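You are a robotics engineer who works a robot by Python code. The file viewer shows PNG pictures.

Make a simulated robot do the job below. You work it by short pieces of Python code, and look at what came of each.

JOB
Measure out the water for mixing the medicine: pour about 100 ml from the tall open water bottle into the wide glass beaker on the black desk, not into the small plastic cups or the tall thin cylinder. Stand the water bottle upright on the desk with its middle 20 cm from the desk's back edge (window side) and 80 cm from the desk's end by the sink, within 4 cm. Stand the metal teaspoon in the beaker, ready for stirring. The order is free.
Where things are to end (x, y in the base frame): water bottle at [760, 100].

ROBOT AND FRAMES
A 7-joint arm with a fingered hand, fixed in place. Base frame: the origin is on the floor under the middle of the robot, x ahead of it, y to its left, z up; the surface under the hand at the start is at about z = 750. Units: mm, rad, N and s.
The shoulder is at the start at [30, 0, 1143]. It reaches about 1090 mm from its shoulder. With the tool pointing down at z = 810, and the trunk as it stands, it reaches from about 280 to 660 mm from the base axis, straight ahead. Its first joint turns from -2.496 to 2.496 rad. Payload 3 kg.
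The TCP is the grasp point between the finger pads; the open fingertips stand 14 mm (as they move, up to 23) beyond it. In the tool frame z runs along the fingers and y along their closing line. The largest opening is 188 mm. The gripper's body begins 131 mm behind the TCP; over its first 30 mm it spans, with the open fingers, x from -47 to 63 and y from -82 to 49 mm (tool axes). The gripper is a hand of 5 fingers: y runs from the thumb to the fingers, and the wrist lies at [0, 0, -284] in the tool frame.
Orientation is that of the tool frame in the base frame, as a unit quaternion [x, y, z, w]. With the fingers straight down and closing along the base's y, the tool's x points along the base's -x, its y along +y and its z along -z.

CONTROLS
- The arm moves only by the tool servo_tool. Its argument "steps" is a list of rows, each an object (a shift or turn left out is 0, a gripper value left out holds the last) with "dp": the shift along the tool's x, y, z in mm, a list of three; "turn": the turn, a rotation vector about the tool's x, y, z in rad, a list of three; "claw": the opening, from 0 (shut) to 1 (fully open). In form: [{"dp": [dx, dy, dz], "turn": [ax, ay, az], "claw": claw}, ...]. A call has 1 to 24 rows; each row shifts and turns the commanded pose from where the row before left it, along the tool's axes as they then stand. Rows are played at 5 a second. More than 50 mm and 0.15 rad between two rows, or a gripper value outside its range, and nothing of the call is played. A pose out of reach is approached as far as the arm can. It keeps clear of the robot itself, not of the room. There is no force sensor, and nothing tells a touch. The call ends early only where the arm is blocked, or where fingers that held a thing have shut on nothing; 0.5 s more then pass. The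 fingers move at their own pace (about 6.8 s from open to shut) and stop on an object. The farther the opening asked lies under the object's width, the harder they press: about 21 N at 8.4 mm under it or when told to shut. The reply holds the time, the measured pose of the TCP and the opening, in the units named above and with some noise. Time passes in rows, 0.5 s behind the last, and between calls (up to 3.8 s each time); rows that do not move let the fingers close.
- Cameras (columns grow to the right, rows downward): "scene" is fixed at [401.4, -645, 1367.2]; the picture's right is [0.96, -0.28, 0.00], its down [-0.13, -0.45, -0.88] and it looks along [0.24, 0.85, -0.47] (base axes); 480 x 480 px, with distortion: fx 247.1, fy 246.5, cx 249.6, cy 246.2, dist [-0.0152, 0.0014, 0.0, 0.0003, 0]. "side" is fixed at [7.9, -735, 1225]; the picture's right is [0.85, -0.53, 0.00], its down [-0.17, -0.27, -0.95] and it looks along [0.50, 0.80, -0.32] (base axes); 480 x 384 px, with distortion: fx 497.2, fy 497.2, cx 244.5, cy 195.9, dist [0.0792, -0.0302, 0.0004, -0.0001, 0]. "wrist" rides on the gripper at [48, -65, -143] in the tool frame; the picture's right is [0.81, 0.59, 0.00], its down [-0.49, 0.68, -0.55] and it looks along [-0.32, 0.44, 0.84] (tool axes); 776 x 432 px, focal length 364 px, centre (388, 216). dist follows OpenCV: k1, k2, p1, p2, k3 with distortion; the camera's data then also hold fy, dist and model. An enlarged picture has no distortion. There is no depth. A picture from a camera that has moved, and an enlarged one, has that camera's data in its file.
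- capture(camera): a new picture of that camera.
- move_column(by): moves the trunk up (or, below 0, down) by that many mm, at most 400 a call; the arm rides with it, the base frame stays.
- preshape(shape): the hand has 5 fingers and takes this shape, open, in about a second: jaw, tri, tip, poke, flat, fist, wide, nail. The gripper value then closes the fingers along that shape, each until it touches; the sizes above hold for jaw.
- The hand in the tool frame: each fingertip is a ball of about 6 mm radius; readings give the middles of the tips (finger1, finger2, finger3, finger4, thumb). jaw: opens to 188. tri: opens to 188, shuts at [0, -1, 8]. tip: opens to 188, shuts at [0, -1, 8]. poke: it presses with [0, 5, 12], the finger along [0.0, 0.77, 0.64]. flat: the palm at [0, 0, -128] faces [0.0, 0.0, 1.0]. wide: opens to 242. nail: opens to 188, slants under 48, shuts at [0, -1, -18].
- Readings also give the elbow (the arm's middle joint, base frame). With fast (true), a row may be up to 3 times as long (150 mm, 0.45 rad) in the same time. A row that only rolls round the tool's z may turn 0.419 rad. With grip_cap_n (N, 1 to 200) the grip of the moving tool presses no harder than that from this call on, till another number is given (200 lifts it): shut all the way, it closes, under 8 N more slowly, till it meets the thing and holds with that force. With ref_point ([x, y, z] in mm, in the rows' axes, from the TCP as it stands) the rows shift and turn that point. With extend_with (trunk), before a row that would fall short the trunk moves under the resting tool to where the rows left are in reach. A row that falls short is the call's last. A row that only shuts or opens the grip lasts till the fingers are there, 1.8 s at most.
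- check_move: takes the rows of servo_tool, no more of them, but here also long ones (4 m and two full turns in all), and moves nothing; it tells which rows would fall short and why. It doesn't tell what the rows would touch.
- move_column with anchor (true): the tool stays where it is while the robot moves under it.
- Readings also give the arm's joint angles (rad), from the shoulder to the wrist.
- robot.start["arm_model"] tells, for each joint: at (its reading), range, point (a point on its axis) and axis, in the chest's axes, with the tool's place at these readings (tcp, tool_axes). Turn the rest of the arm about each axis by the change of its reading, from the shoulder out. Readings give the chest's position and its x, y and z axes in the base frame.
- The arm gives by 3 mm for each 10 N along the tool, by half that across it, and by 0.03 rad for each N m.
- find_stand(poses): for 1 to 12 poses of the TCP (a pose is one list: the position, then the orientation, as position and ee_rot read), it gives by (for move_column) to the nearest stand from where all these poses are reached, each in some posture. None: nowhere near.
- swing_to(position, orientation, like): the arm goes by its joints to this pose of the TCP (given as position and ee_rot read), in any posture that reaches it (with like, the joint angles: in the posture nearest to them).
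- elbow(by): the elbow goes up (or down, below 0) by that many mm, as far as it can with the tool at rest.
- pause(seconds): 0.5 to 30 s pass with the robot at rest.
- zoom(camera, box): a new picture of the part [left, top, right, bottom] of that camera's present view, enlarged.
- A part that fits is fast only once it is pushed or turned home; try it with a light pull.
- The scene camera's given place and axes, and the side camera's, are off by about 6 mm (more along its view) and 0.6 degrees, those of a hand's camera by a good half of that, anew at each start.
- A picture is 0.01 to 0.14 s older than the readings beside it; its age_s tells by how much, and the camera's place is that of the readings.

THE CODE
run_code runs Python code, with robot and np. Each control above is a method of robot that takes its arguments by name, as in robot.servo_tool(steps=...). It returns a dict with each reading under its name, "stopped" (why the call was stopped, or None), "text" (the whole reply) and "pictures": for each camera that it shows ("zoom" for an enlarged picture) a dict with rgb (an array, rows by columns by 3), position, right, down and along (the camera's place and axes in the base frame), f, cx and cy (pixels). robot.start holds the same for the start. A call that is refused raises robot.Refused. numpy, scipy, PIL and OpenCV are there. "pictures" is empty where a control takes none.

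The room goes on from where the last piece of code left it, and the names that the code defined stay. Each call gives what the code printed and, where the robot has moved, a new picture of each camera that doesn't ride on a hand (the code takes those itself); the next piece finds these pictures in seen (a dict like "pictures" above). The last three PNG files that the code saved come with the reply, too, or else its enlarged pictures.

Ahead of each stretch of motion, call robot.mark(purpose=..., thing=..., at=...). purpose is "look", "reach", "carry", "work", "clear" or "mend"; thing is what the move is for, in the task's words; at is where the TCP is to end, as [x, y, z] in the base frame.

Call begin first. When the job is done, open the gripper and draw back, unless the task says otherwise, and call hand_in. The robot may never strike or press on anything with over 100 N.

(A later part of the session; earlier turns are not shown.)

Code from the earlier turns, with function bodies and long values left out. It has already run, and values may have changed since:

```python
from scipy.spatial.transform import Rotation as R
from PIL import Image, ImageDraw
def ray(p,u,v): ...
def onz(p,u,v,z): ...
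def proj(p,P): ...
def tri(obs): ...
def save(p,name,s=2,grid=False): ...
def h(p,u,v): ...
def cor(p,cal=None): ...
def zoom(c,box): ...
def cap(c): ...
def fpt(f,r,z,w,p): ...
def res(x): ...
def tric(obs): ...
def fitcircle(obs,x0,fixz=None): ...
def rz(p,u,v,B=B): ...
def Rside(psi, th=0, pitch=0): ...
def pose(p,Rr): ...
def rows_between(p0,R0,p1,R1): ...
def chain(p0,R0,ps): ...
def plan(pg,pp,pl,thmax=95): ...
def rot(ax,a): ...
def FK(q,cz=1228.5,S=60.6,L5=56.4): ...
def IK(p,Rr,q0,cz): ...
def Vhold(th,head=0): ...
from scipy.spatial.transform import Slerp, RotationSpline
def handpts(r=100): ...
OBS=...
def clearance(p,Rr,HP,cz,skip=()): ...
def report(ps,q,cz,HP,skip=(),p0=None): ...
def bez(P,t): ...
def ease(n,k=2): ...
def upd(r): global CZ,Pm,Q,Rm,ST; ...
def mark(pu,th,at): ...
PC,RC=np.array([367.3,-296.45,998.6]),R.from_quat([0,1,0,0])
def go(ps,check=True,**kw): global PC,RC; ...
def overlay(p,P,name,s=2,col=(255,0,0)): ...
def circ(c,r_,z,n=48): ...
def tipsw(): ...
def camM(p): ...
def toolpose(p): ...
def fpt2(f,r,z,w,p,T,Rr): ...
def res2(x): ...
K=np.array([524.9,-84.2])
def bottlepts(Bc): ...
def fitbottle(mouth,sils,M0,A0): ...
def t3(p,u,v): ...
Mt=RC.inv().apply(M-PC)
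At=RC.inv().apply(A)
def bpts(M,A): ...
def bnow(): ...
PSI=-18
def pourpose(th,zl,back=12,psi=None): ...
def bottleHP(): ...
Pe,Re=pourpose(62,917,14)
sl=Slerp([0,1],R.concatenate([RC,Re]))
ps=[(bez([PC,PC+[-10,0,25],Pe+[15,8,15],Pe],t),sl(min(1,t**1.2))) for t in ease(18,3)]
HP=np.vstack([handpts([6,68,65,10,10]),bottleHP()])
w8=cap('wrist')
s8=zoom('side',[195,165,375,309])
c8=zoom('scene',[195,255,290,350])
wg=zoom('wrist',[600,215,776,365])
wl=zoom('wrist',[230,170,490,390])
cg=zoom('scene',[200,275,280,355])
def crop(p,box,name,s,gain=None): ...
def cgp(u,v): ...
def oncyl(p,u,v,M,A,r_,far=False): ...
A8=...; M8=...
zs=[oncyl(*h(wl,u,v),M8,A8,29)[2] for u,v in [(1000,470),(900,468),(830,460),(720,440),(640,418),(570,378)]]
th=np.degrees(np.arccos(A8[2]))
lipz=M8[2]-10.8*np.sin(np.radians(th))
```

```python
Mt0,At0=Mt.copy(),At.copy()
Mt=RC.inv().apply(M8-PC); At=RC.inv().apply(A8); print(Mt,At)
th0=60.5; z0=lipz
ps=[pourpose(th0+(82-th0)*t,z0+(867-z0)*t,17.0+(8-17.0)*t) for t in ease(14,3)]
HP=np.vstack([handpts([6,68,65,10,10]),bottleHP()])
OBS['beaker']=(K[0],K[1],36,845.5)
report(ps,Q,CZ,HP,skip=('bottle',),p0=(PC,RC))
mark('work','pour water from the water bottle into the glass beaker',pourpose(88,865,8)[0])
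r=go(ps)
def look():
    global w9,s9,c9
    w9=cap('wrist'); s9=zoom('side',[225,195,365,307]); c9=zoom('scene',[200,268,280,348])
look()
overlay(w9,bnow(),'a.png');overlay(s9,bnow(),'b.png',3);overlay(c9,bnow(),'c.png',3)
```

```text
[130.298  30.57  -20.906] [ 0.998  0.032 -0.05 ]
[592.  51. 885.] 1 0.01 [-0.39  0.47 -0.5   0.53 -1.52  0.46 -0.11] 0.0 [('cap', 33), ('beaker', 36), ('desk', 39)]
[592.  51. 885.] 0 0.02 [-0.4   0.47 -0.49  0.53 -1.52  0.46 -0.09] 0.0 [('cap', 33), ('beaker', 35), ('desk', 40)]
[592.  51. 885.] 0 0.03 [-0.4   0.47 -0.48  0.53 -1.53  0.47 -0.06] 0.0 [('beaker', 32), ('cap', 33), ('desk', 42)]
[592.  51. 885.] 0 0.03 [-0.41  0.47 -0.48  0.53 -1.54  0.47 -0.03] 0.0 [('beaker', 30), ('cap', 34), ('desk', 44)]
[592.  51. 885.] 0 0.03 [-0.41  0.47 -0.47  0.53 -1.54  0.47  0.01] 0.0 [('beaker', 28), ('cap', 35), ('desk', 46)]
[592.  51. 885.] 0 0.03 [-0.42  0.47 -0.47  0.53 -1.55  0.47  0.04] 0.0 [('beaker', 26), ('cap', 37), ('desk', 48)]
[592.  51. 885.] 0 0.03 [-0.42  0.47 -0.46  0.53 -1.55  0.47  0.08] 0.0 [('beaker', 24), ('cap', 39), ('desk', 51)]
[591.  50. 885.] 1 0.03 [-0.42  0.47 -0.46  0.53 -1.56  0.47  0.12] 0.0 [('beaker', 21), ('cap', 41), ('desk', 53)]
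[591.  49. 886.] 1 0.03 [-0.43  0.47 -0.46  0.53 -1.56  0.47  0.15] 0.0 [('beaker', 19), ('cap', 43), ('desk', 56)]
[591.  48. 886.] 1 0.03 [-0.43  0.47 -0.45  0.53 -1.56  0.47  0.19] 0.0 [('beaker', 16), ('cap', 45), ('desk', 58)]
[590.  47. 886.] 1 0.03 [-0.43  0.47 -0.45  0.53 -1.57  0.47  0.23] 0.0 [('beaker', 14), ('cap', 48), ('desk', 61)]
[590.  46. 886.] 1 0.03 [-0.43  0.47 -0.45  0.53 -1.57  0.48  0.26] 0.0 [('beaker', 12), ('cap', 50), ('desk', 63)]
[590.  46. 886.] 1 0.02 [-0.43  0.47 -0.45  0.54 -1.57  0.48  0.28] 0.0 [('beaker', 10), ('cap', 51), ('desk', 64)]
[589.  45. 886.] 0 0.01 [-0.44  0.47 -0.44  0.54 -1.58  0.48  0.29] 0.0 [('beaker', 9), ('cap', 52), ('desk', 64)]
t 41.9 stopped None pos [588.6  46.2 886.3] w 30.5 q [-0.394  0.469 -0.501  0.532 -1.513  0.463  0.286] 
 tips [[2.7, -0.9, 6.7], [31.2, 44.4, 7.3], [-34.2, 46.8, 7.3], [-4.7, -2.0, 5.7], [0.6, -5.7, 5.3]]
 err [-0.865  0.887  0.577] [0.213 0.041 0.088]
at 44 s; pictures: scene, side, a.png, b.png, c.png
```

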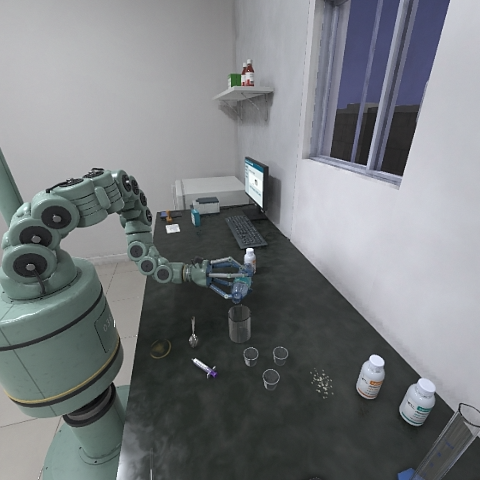

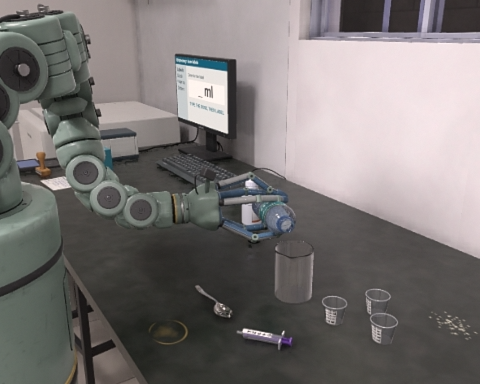

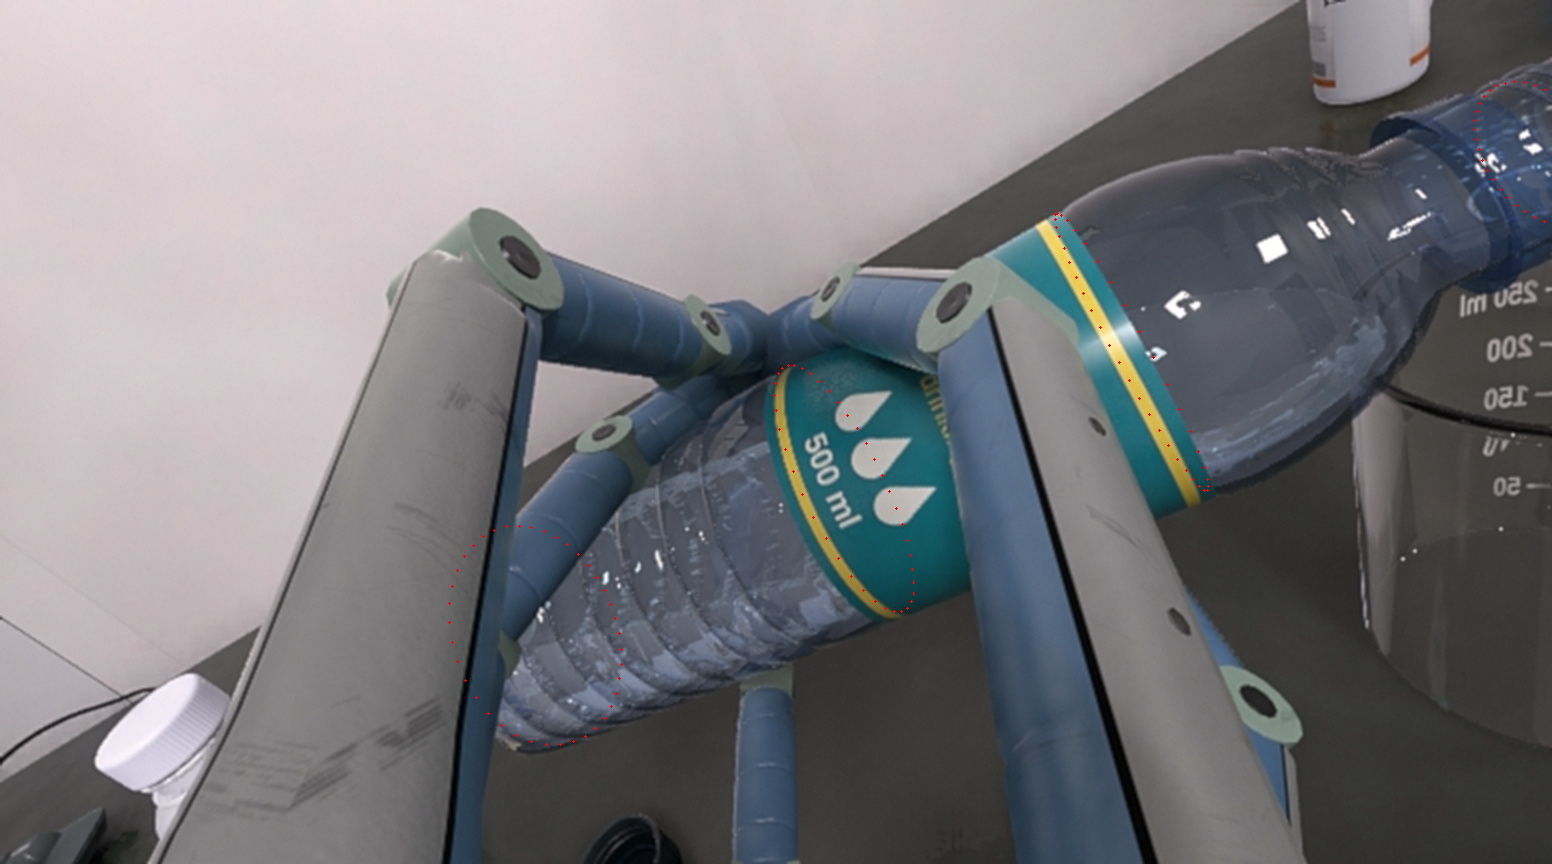

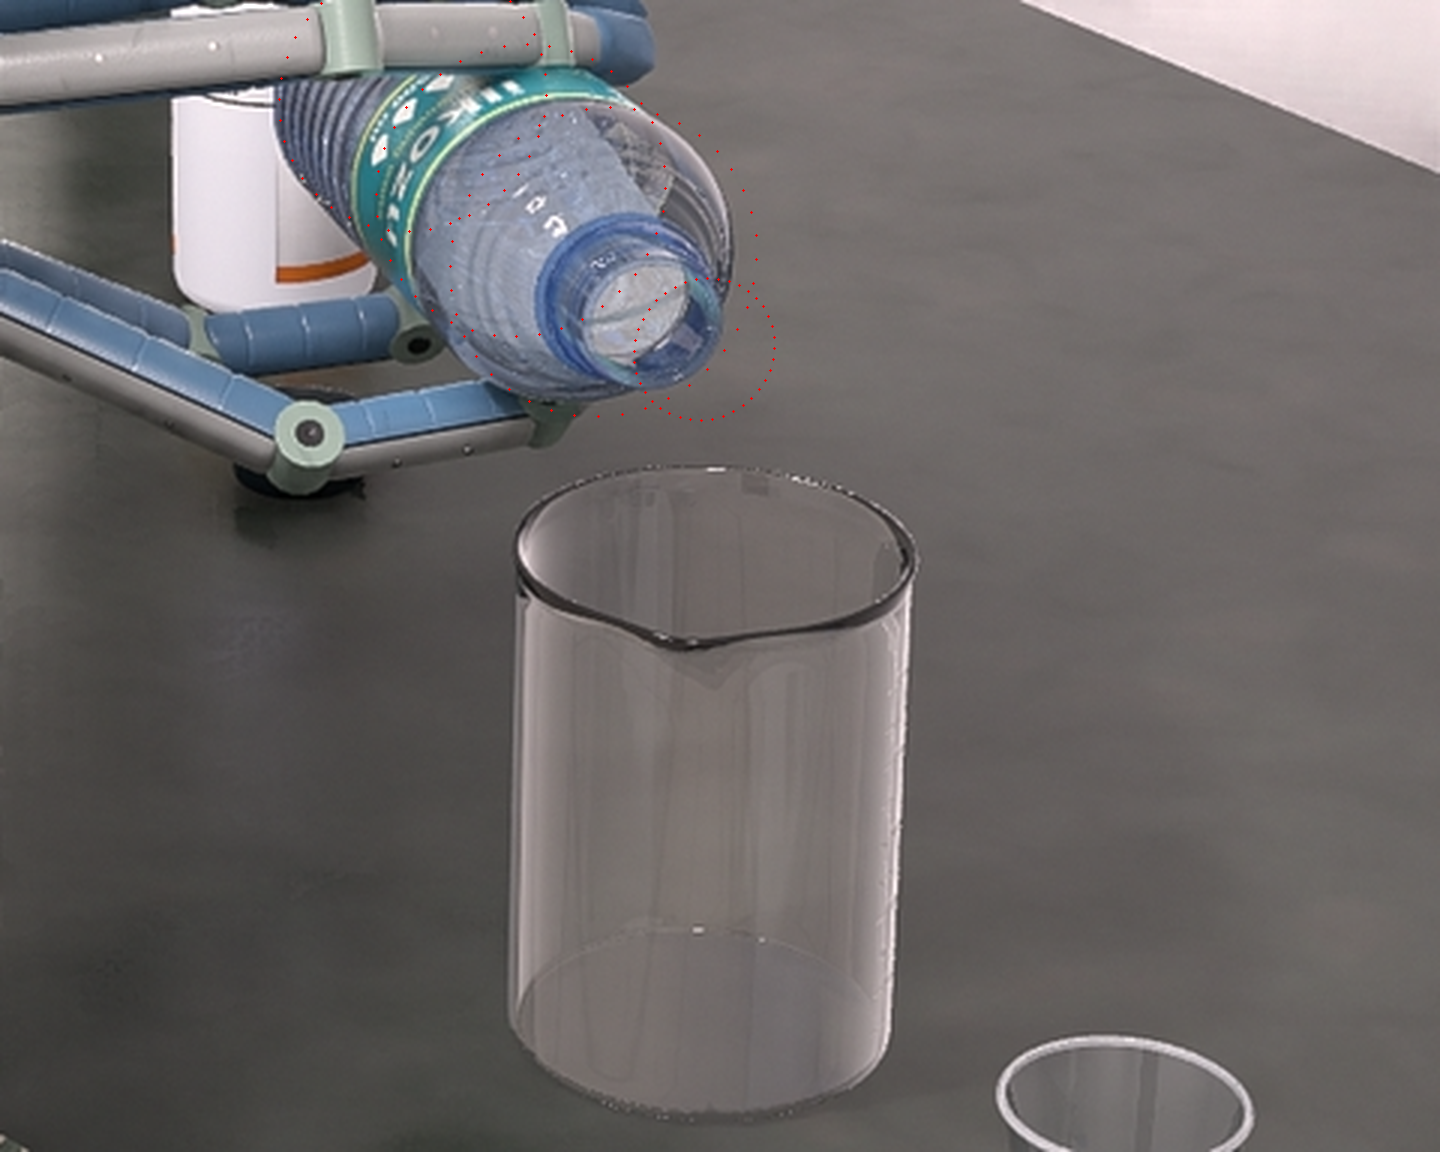

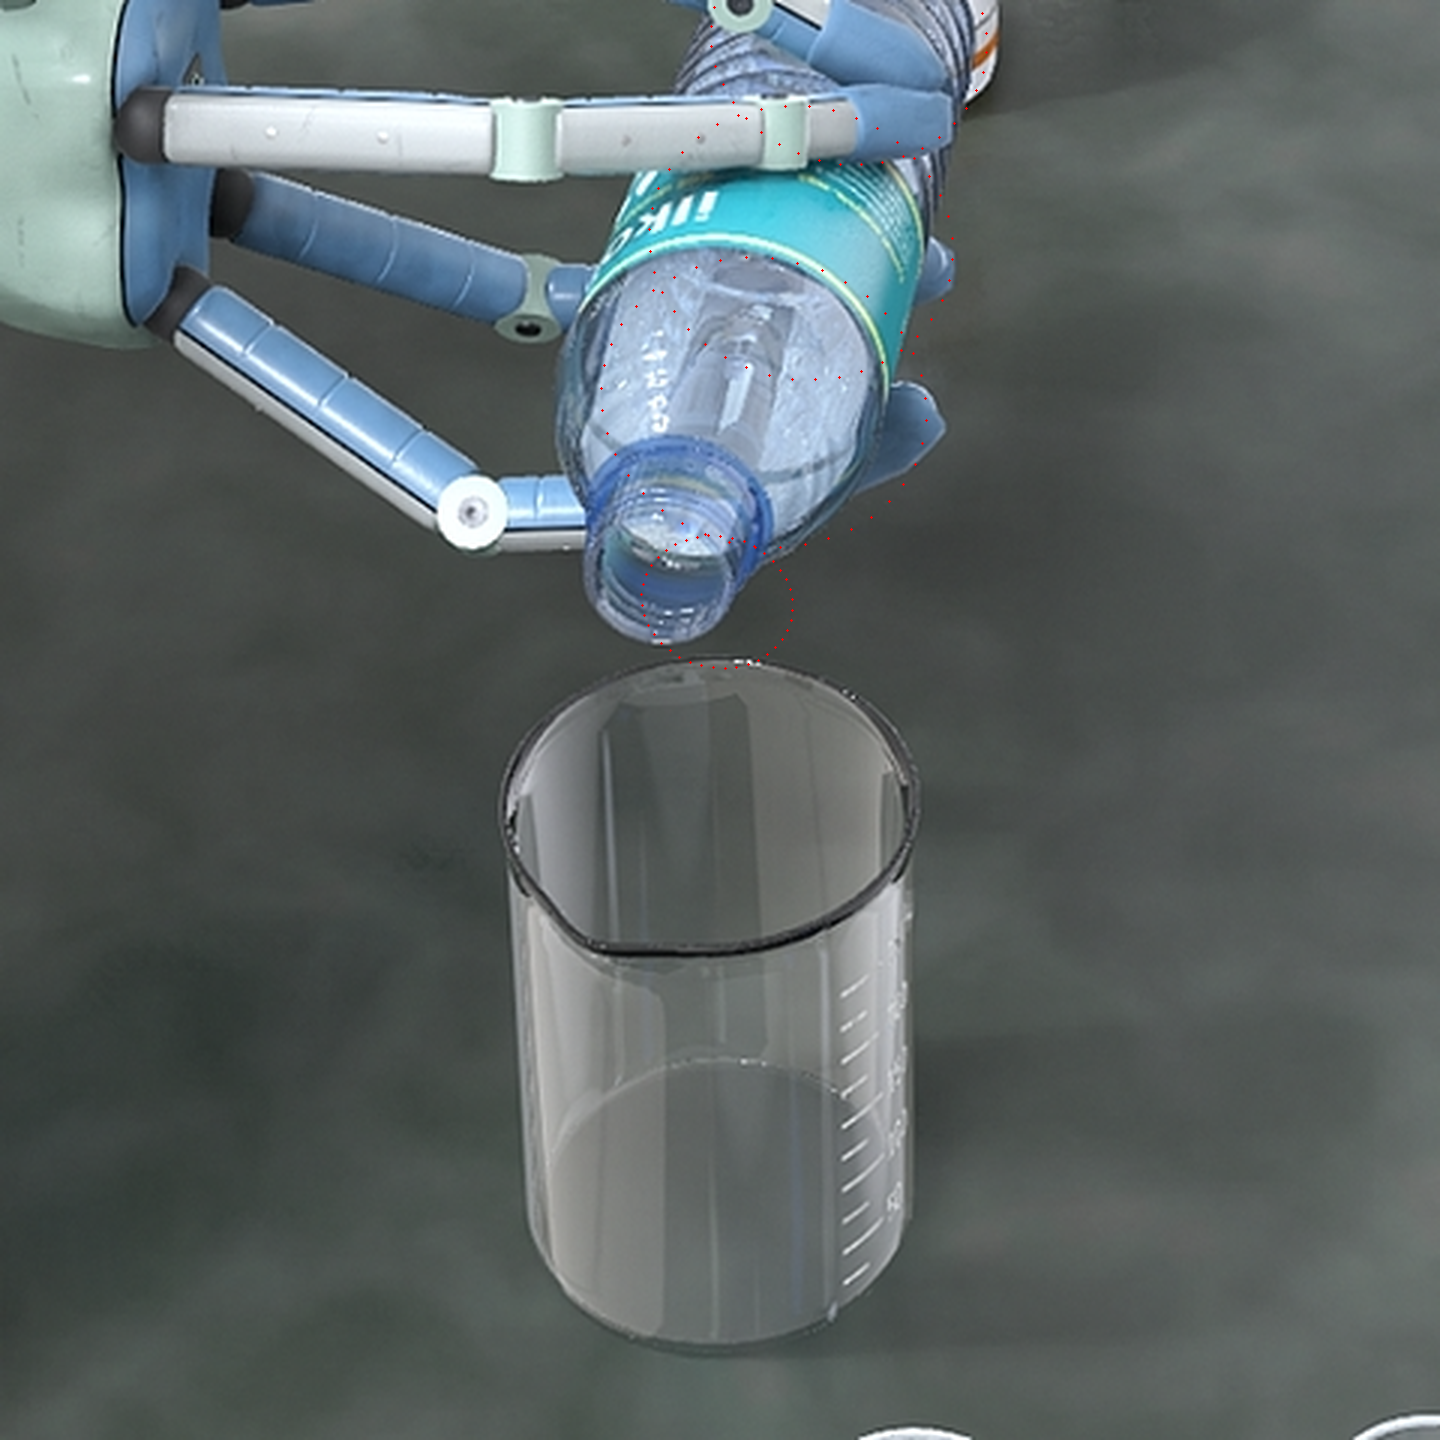

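```python
w9a,s9a,c9a=w9,s9,c9
M9,A9=fitbottle([t3(s9,651,319),t3(c9,660,578)],[h(w9,1040,223),h(w9,780,370),h(w9,1198,503),h(w9,897,617),h(w9,640,717),t3(c9,590,290),t3(c9,637,172),t3(c9,891,385),t3(c9,921,275),t3(s9,362,255),t3(s9,412,305)],PC+RC.apply(Mt),RC.apply(At))
print(RC.inv().apply(M9-PC),RC.inv().apply(A9))
w9=cap('wrist'); s9=zoom('side',[215,170,345,274]); c9=zoom('scene',[200,255,280,335])
overlay(w9,bpts(M9,A9),'a.png');overlay(s9,bpts(M9,A9),'b.png',3);overlay(c9,bpts(M9,A9),'c.png',3)
```

```text
mouth [519.029 -72.699 883.947] axis [-0.388 -0.907  0.164] tilt 80.55596625591349 base [610.686 141.729 845.158] res [ 0.8 -0.3  0.5 -0.7 -0.  -0.2 -0.9 -0.7 -0.8 -0.9 -0.4 -0.6 -0.  -0.6
 -0.6  0.6 -0.3]
[131.724  24.673 -30.521] [ 0.996  0.006 -0.088]
at 48 s; pictures: a.png, b.png, c.png
```

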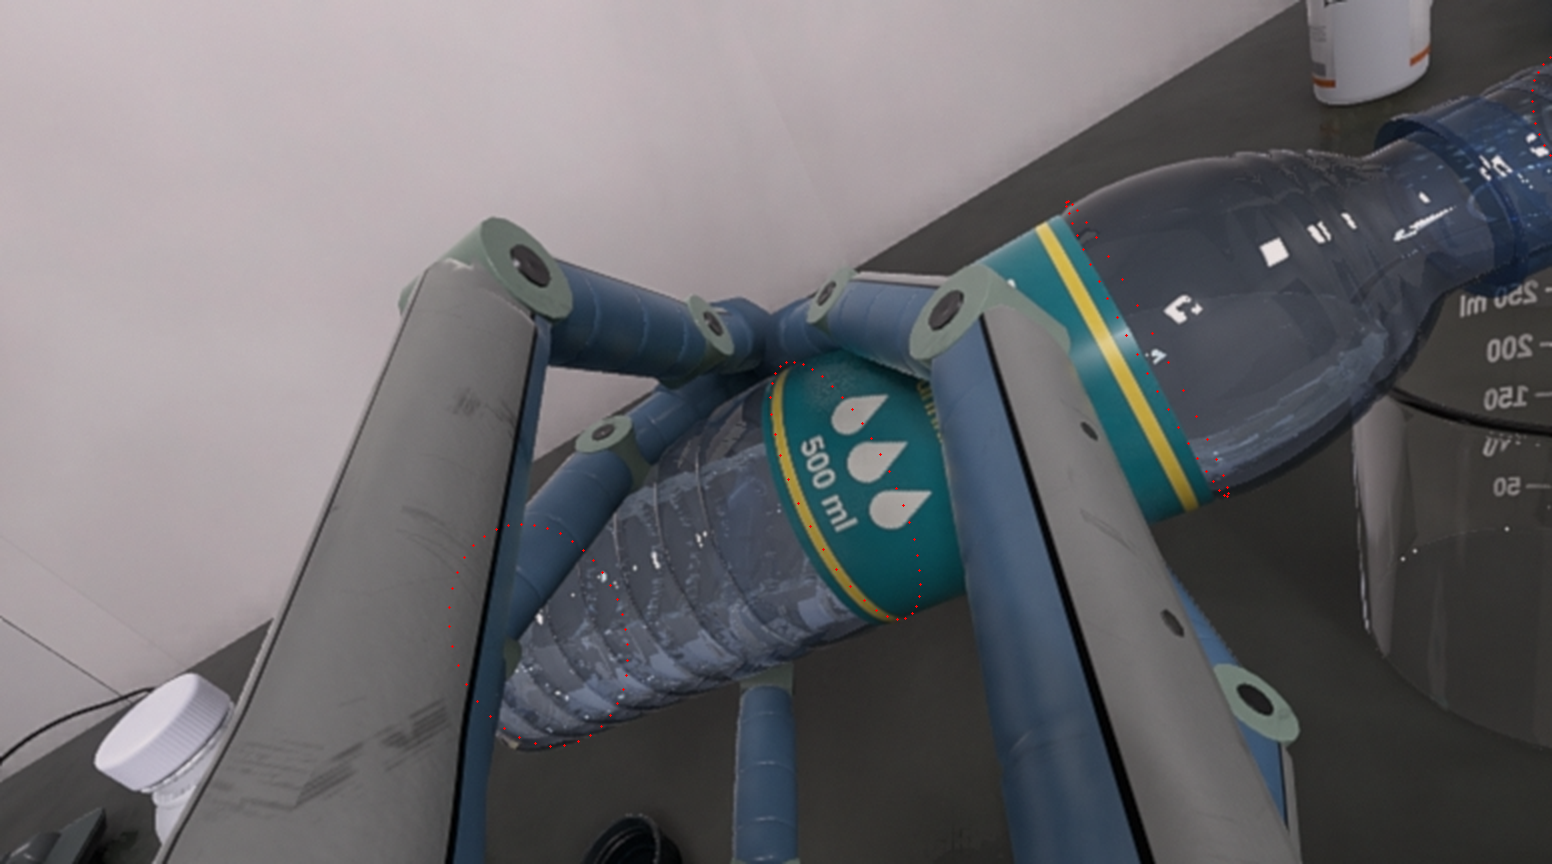

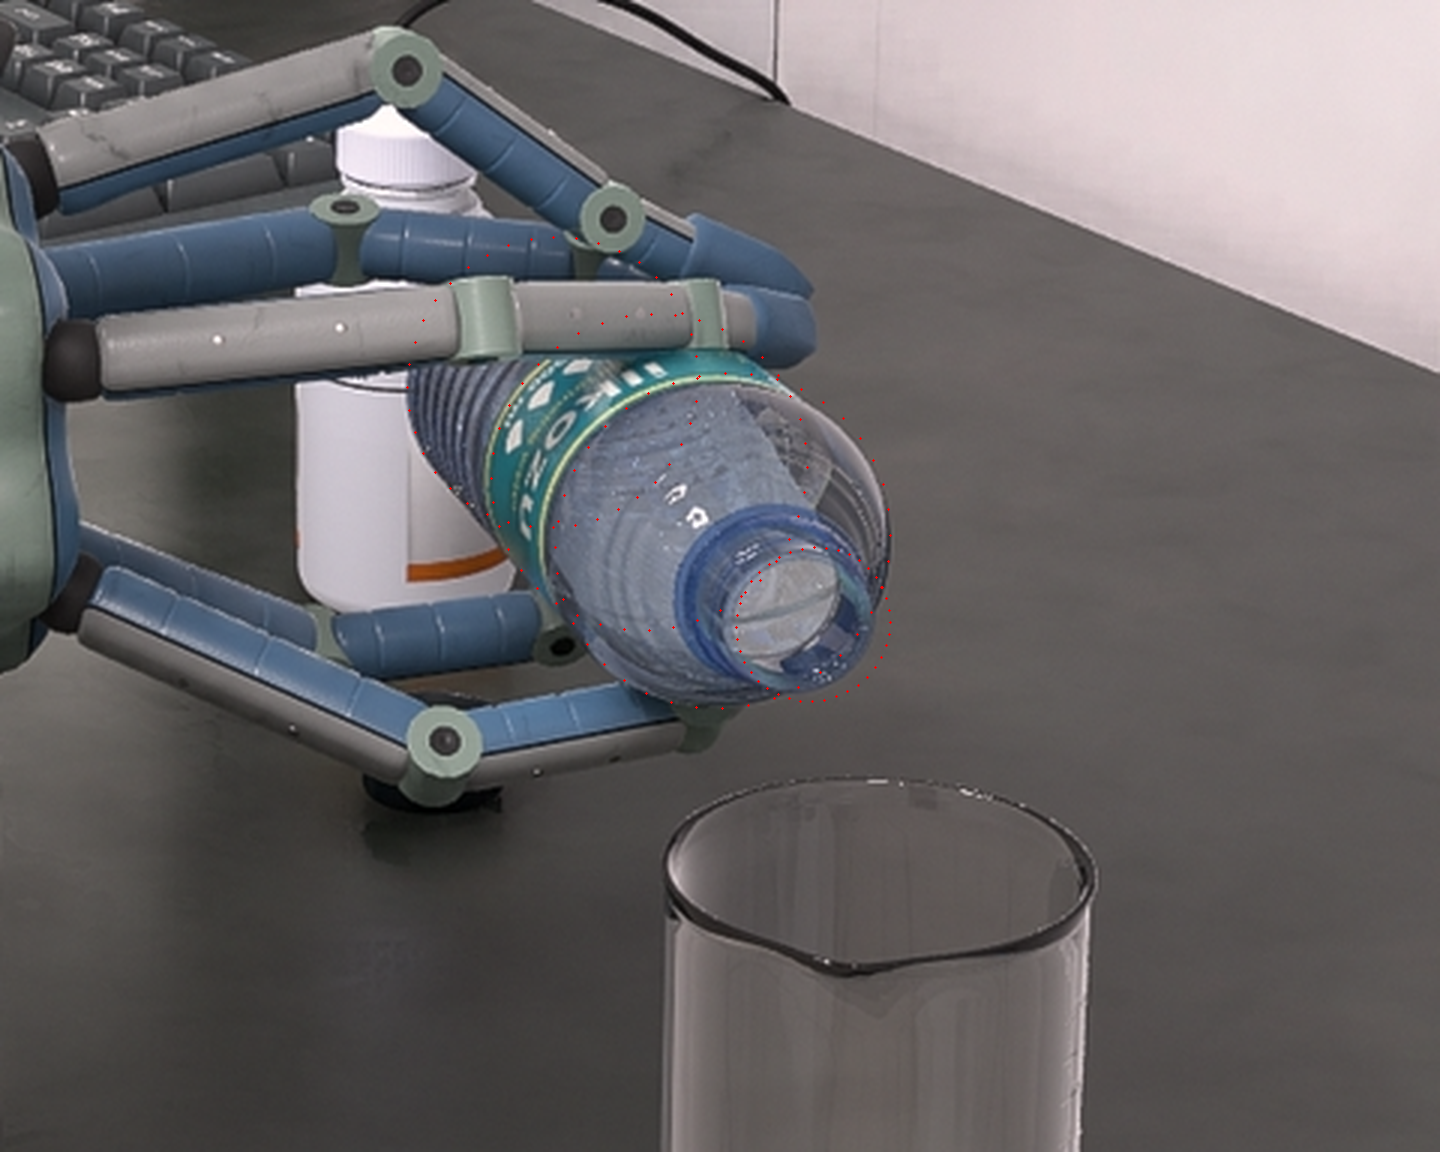

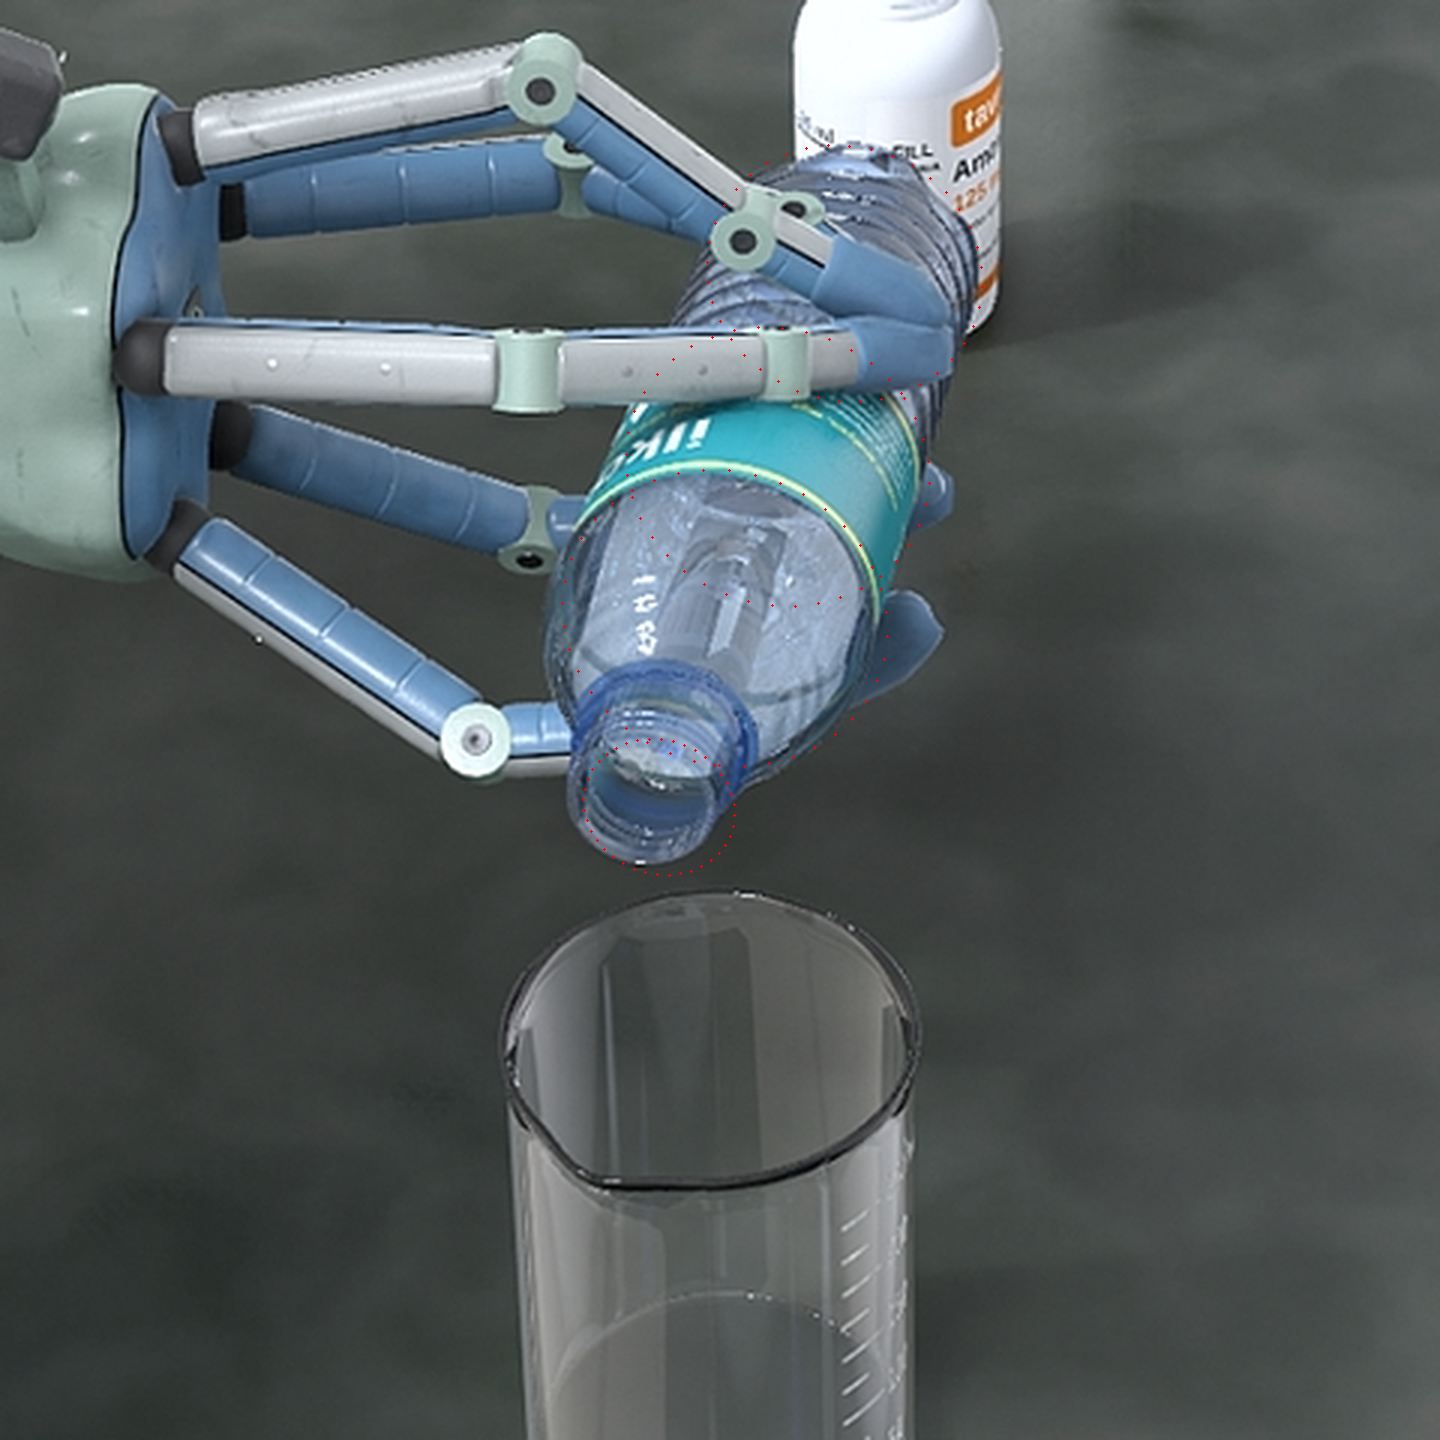

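```python
M10,A10=fitbottle([t3(s9,795,617),t3(c9,643,797)],[h(w9,1038,226),h(w9,778,372),h(w9,1196,508),h(w9,893,620),h(w9,640,718),t3(c9,580,520),t3(c9,632,405),t3(c9,880,615),t3(c9,917,495),t3(s9,490,525),t3(s9,545,590)],M9,A9)
Mt=RC.inv().apply(M10-PC); At=RC.inv().apply(A10); print(Mt,At)
Mt=Mt+[0,-0.5,-4]
Pe,Re=pourpose(87,866,8); print(Pe,PC,np.degrees((RC.inv()*Re).as_rotvec()))
sl=Slerp([0,1],R.concatenate([RC,Re]))
n=8
ps=[(PC+(Pe-PC)*t,sl(min(1,t))) for t in (.1,.28,.48,.65,.78,.88,.95,1)]
HP=np.vstack([handpts([6,56,58,10,10]),bottleHP()]); print([clearance(a,b,HP,CZ,('bottle',))[0] for a,b in ps])
r=go(ps)
look(); sA,cA,wA=s9,c9,w9
save(w9,'a.png');overlay(s9,bnow()[:40],'b.png',3);overlay(c9,bnow()[:40],'c.png',3)
```

```text
mouth [516.982 -70.288 884.739] axis [-0.401 -0.901  0.165] tilt 80.50302633924372 base [611.791 142.725 845.734] res [ 0.2 -0.2 -0.1 -0.   0.1  0.1 -1.4 -1.3 -0.7 -0.6  0.5 -0.6 -0.3 -1.1
 -1.2 -1.  -1.3]
[130.223  23.609 -33.213] [ 0.995  0.005 -0.103]
[604.356  37.054 892.519] [589.465  45.313 885.723] [0.    0.    6.532]
[('beaker', 14), ('beaker', 14), ('beaker', 13), ('beaker', 12), ('beaker', 12), ('beaker', 12), ('beaker', 11), ('beaker', 11)]
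t 52.7 stopped None pos [604.   36.1 891.6] w 22.1 q [-0.325  0.459 -0.524  0.529 -1.546  0.457  0.375] 
 tips [[0.2, -0.8, 8.2], [29.4, 41.8, 7.1], [-32.4, 44.9, 6.9], [-6.0, -2.7, 7.8], [-0.5, -6.4, 8.5]]
 err [-0.356 -0.954 -0.919] [-0.085  0.126 -0.013]
at 55 s; pictures: scene, side, a.png, b.png, c.png
```

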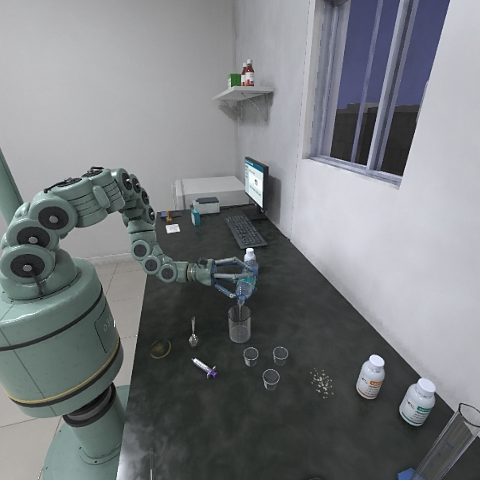

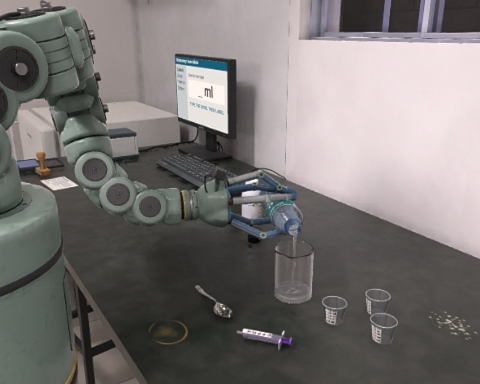

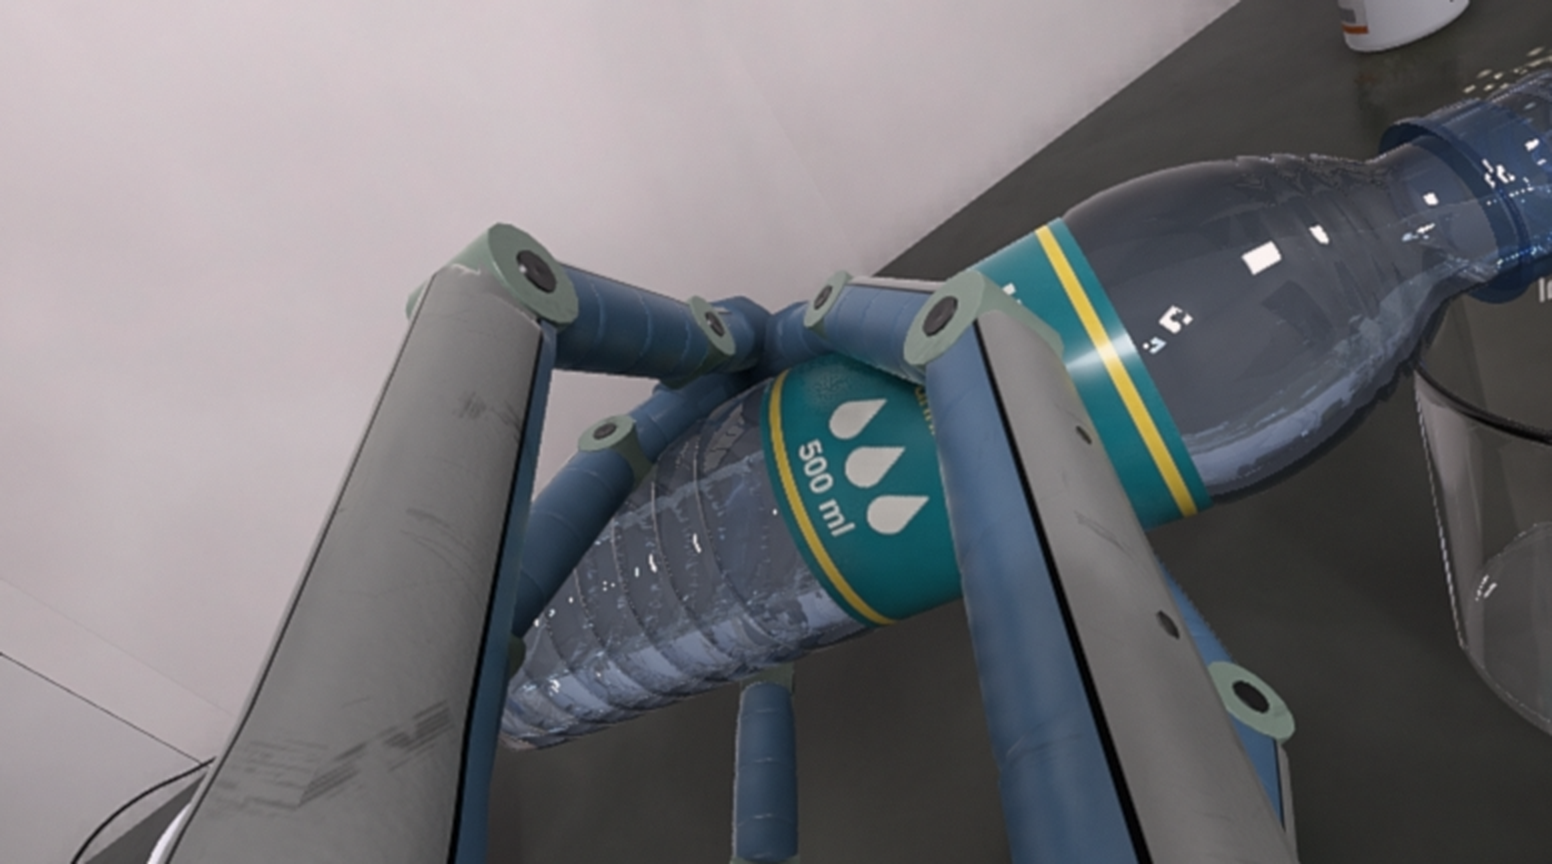

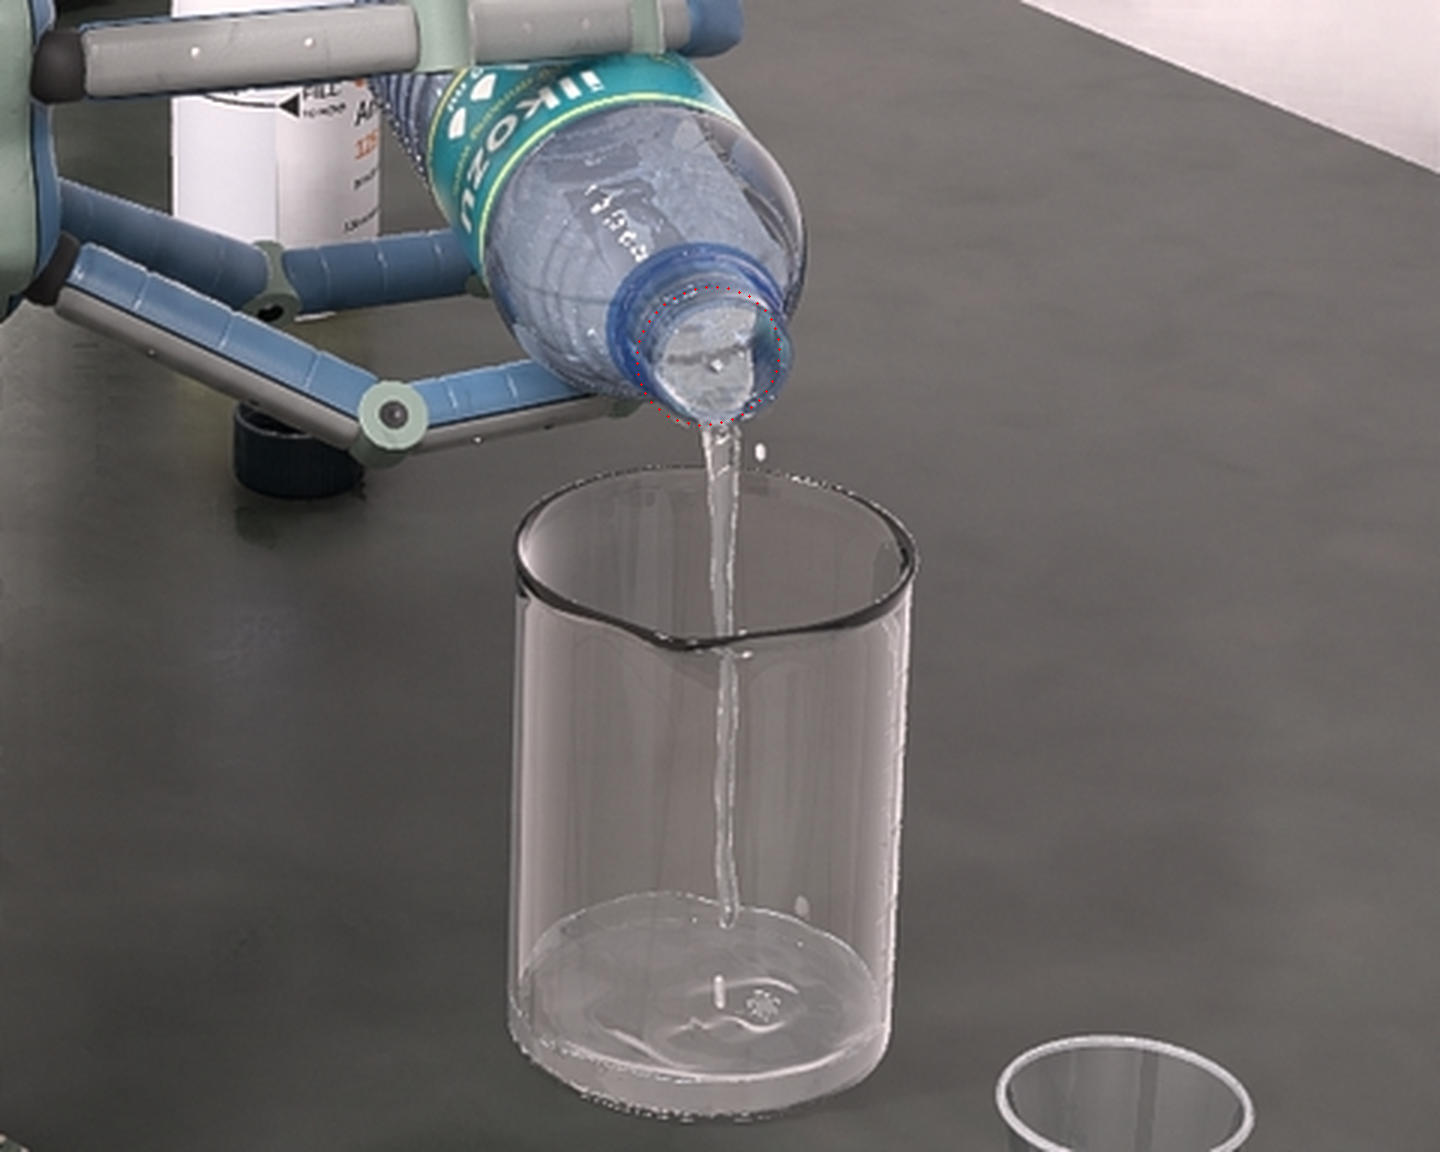

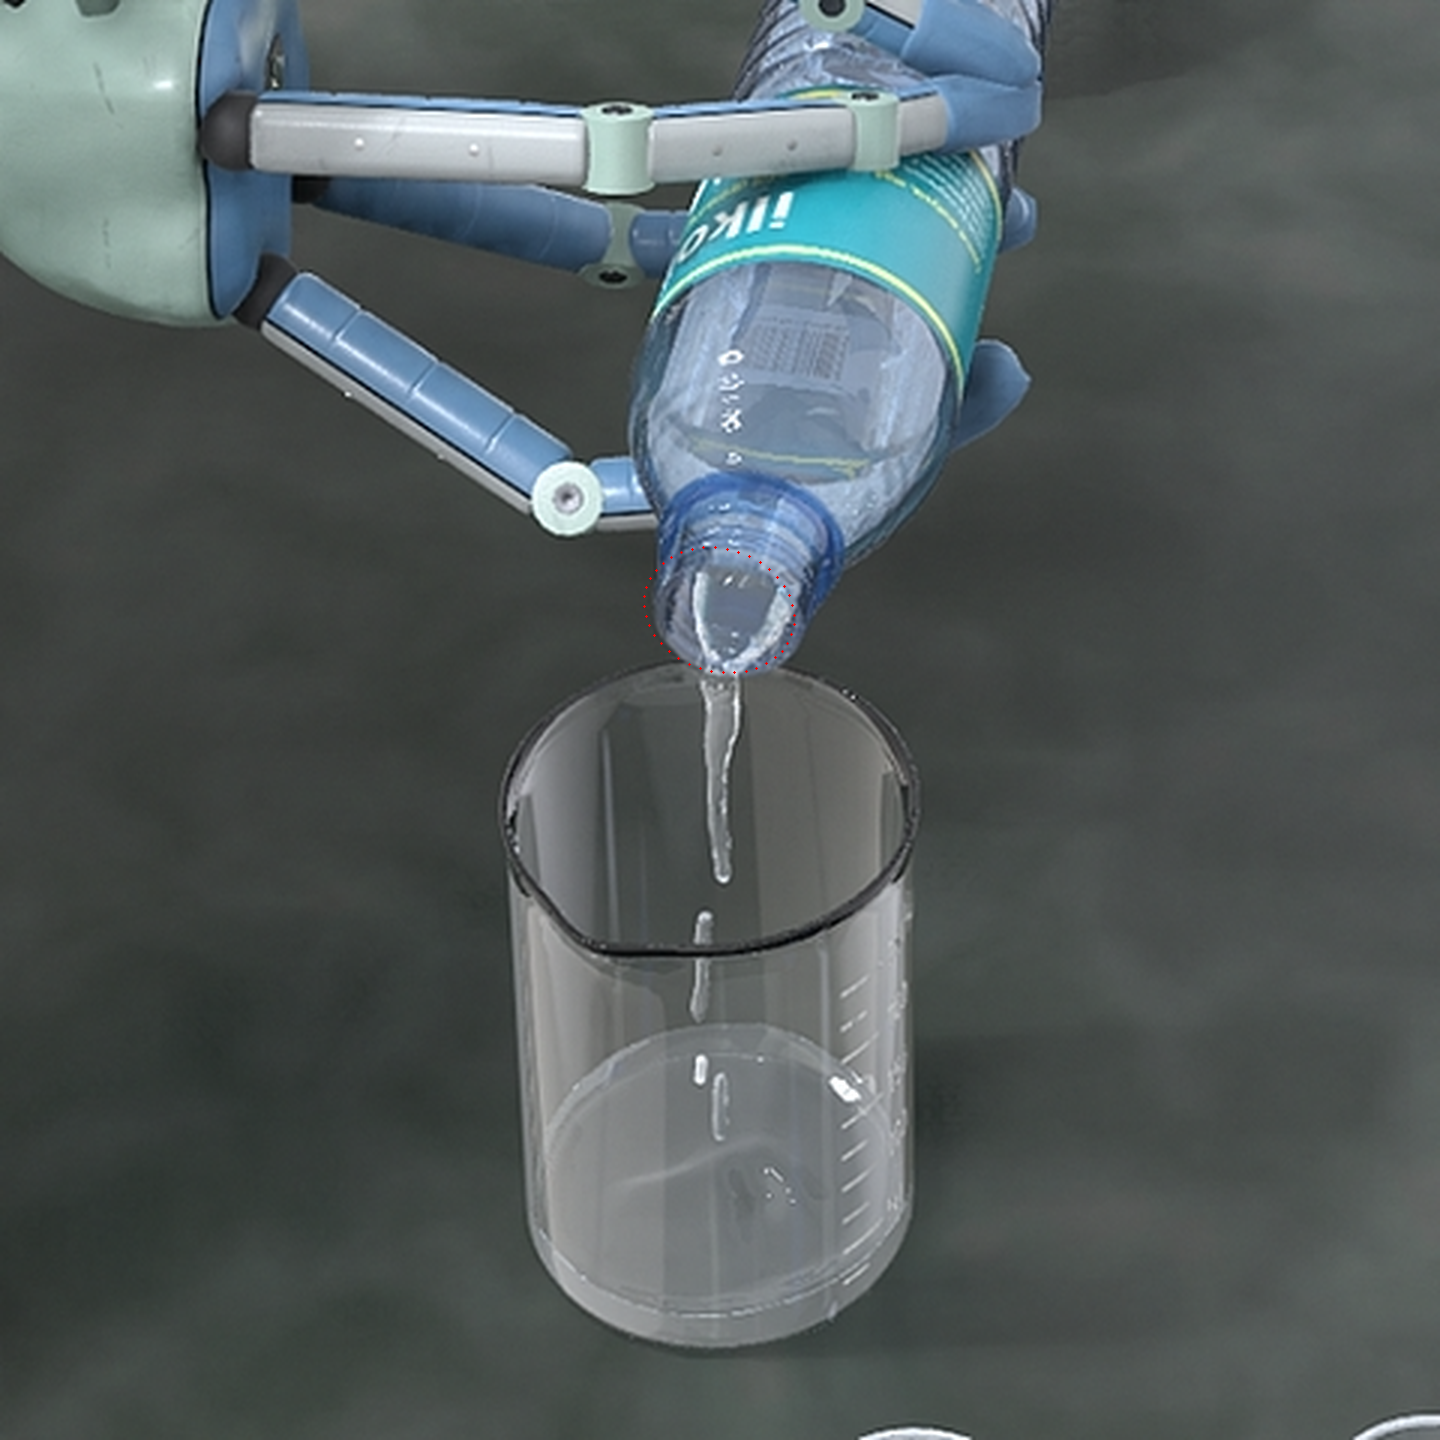

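```python
def scalepic(p,name,s=3):
    im=Image.fromarray(p['rgb']).resize((int(p['rgb'].shape[1]*s),int(p['rgb'].shape[0]*s)),Image.LANCZOS); d=ImageDraw.Draw(im)
    q=cor(p); e=K-q['position'][:2]; e/=np.linalg.norm(e)
    for ml in range(0,131,10):
        for sg,col in ((-1,(255,60,60)),(1,(60,255,60))):
            u,v=proj(q,np.r_[K+sg*32.7*e,752+.298*ml])[0]*s; d.line([u+sg*4,v,u+sg*16,v],fill=col); d.text((u+sg*32-8,v-5),str(ml),fill=col)
    im.save(name)
r=go([pourpose(t,866,8) for t in (87.5,88)])
look(); scalepic(s9,'b.png');scalepic(c9,'c.png')
```

```text
t 60.2 stopped None pos [604.   35.8 895.5] w 21.9 q [-0.332  0.456 -0.527  0.532 -1.539  0.454  0.4  ] 
 tips [[0.2, -0.8, 8.2], [29.4, 41.8, 7.1], [-32.4, 44.9, 6.9], [-6.0, -2.7, 7.8], [-0.5, -6.4, 8.5]]
 err [-0.187 -0.8    0.671] [-0.04   0.162 -0.014]
at 62 s; pictures: scene, side, b.png, c.png
```

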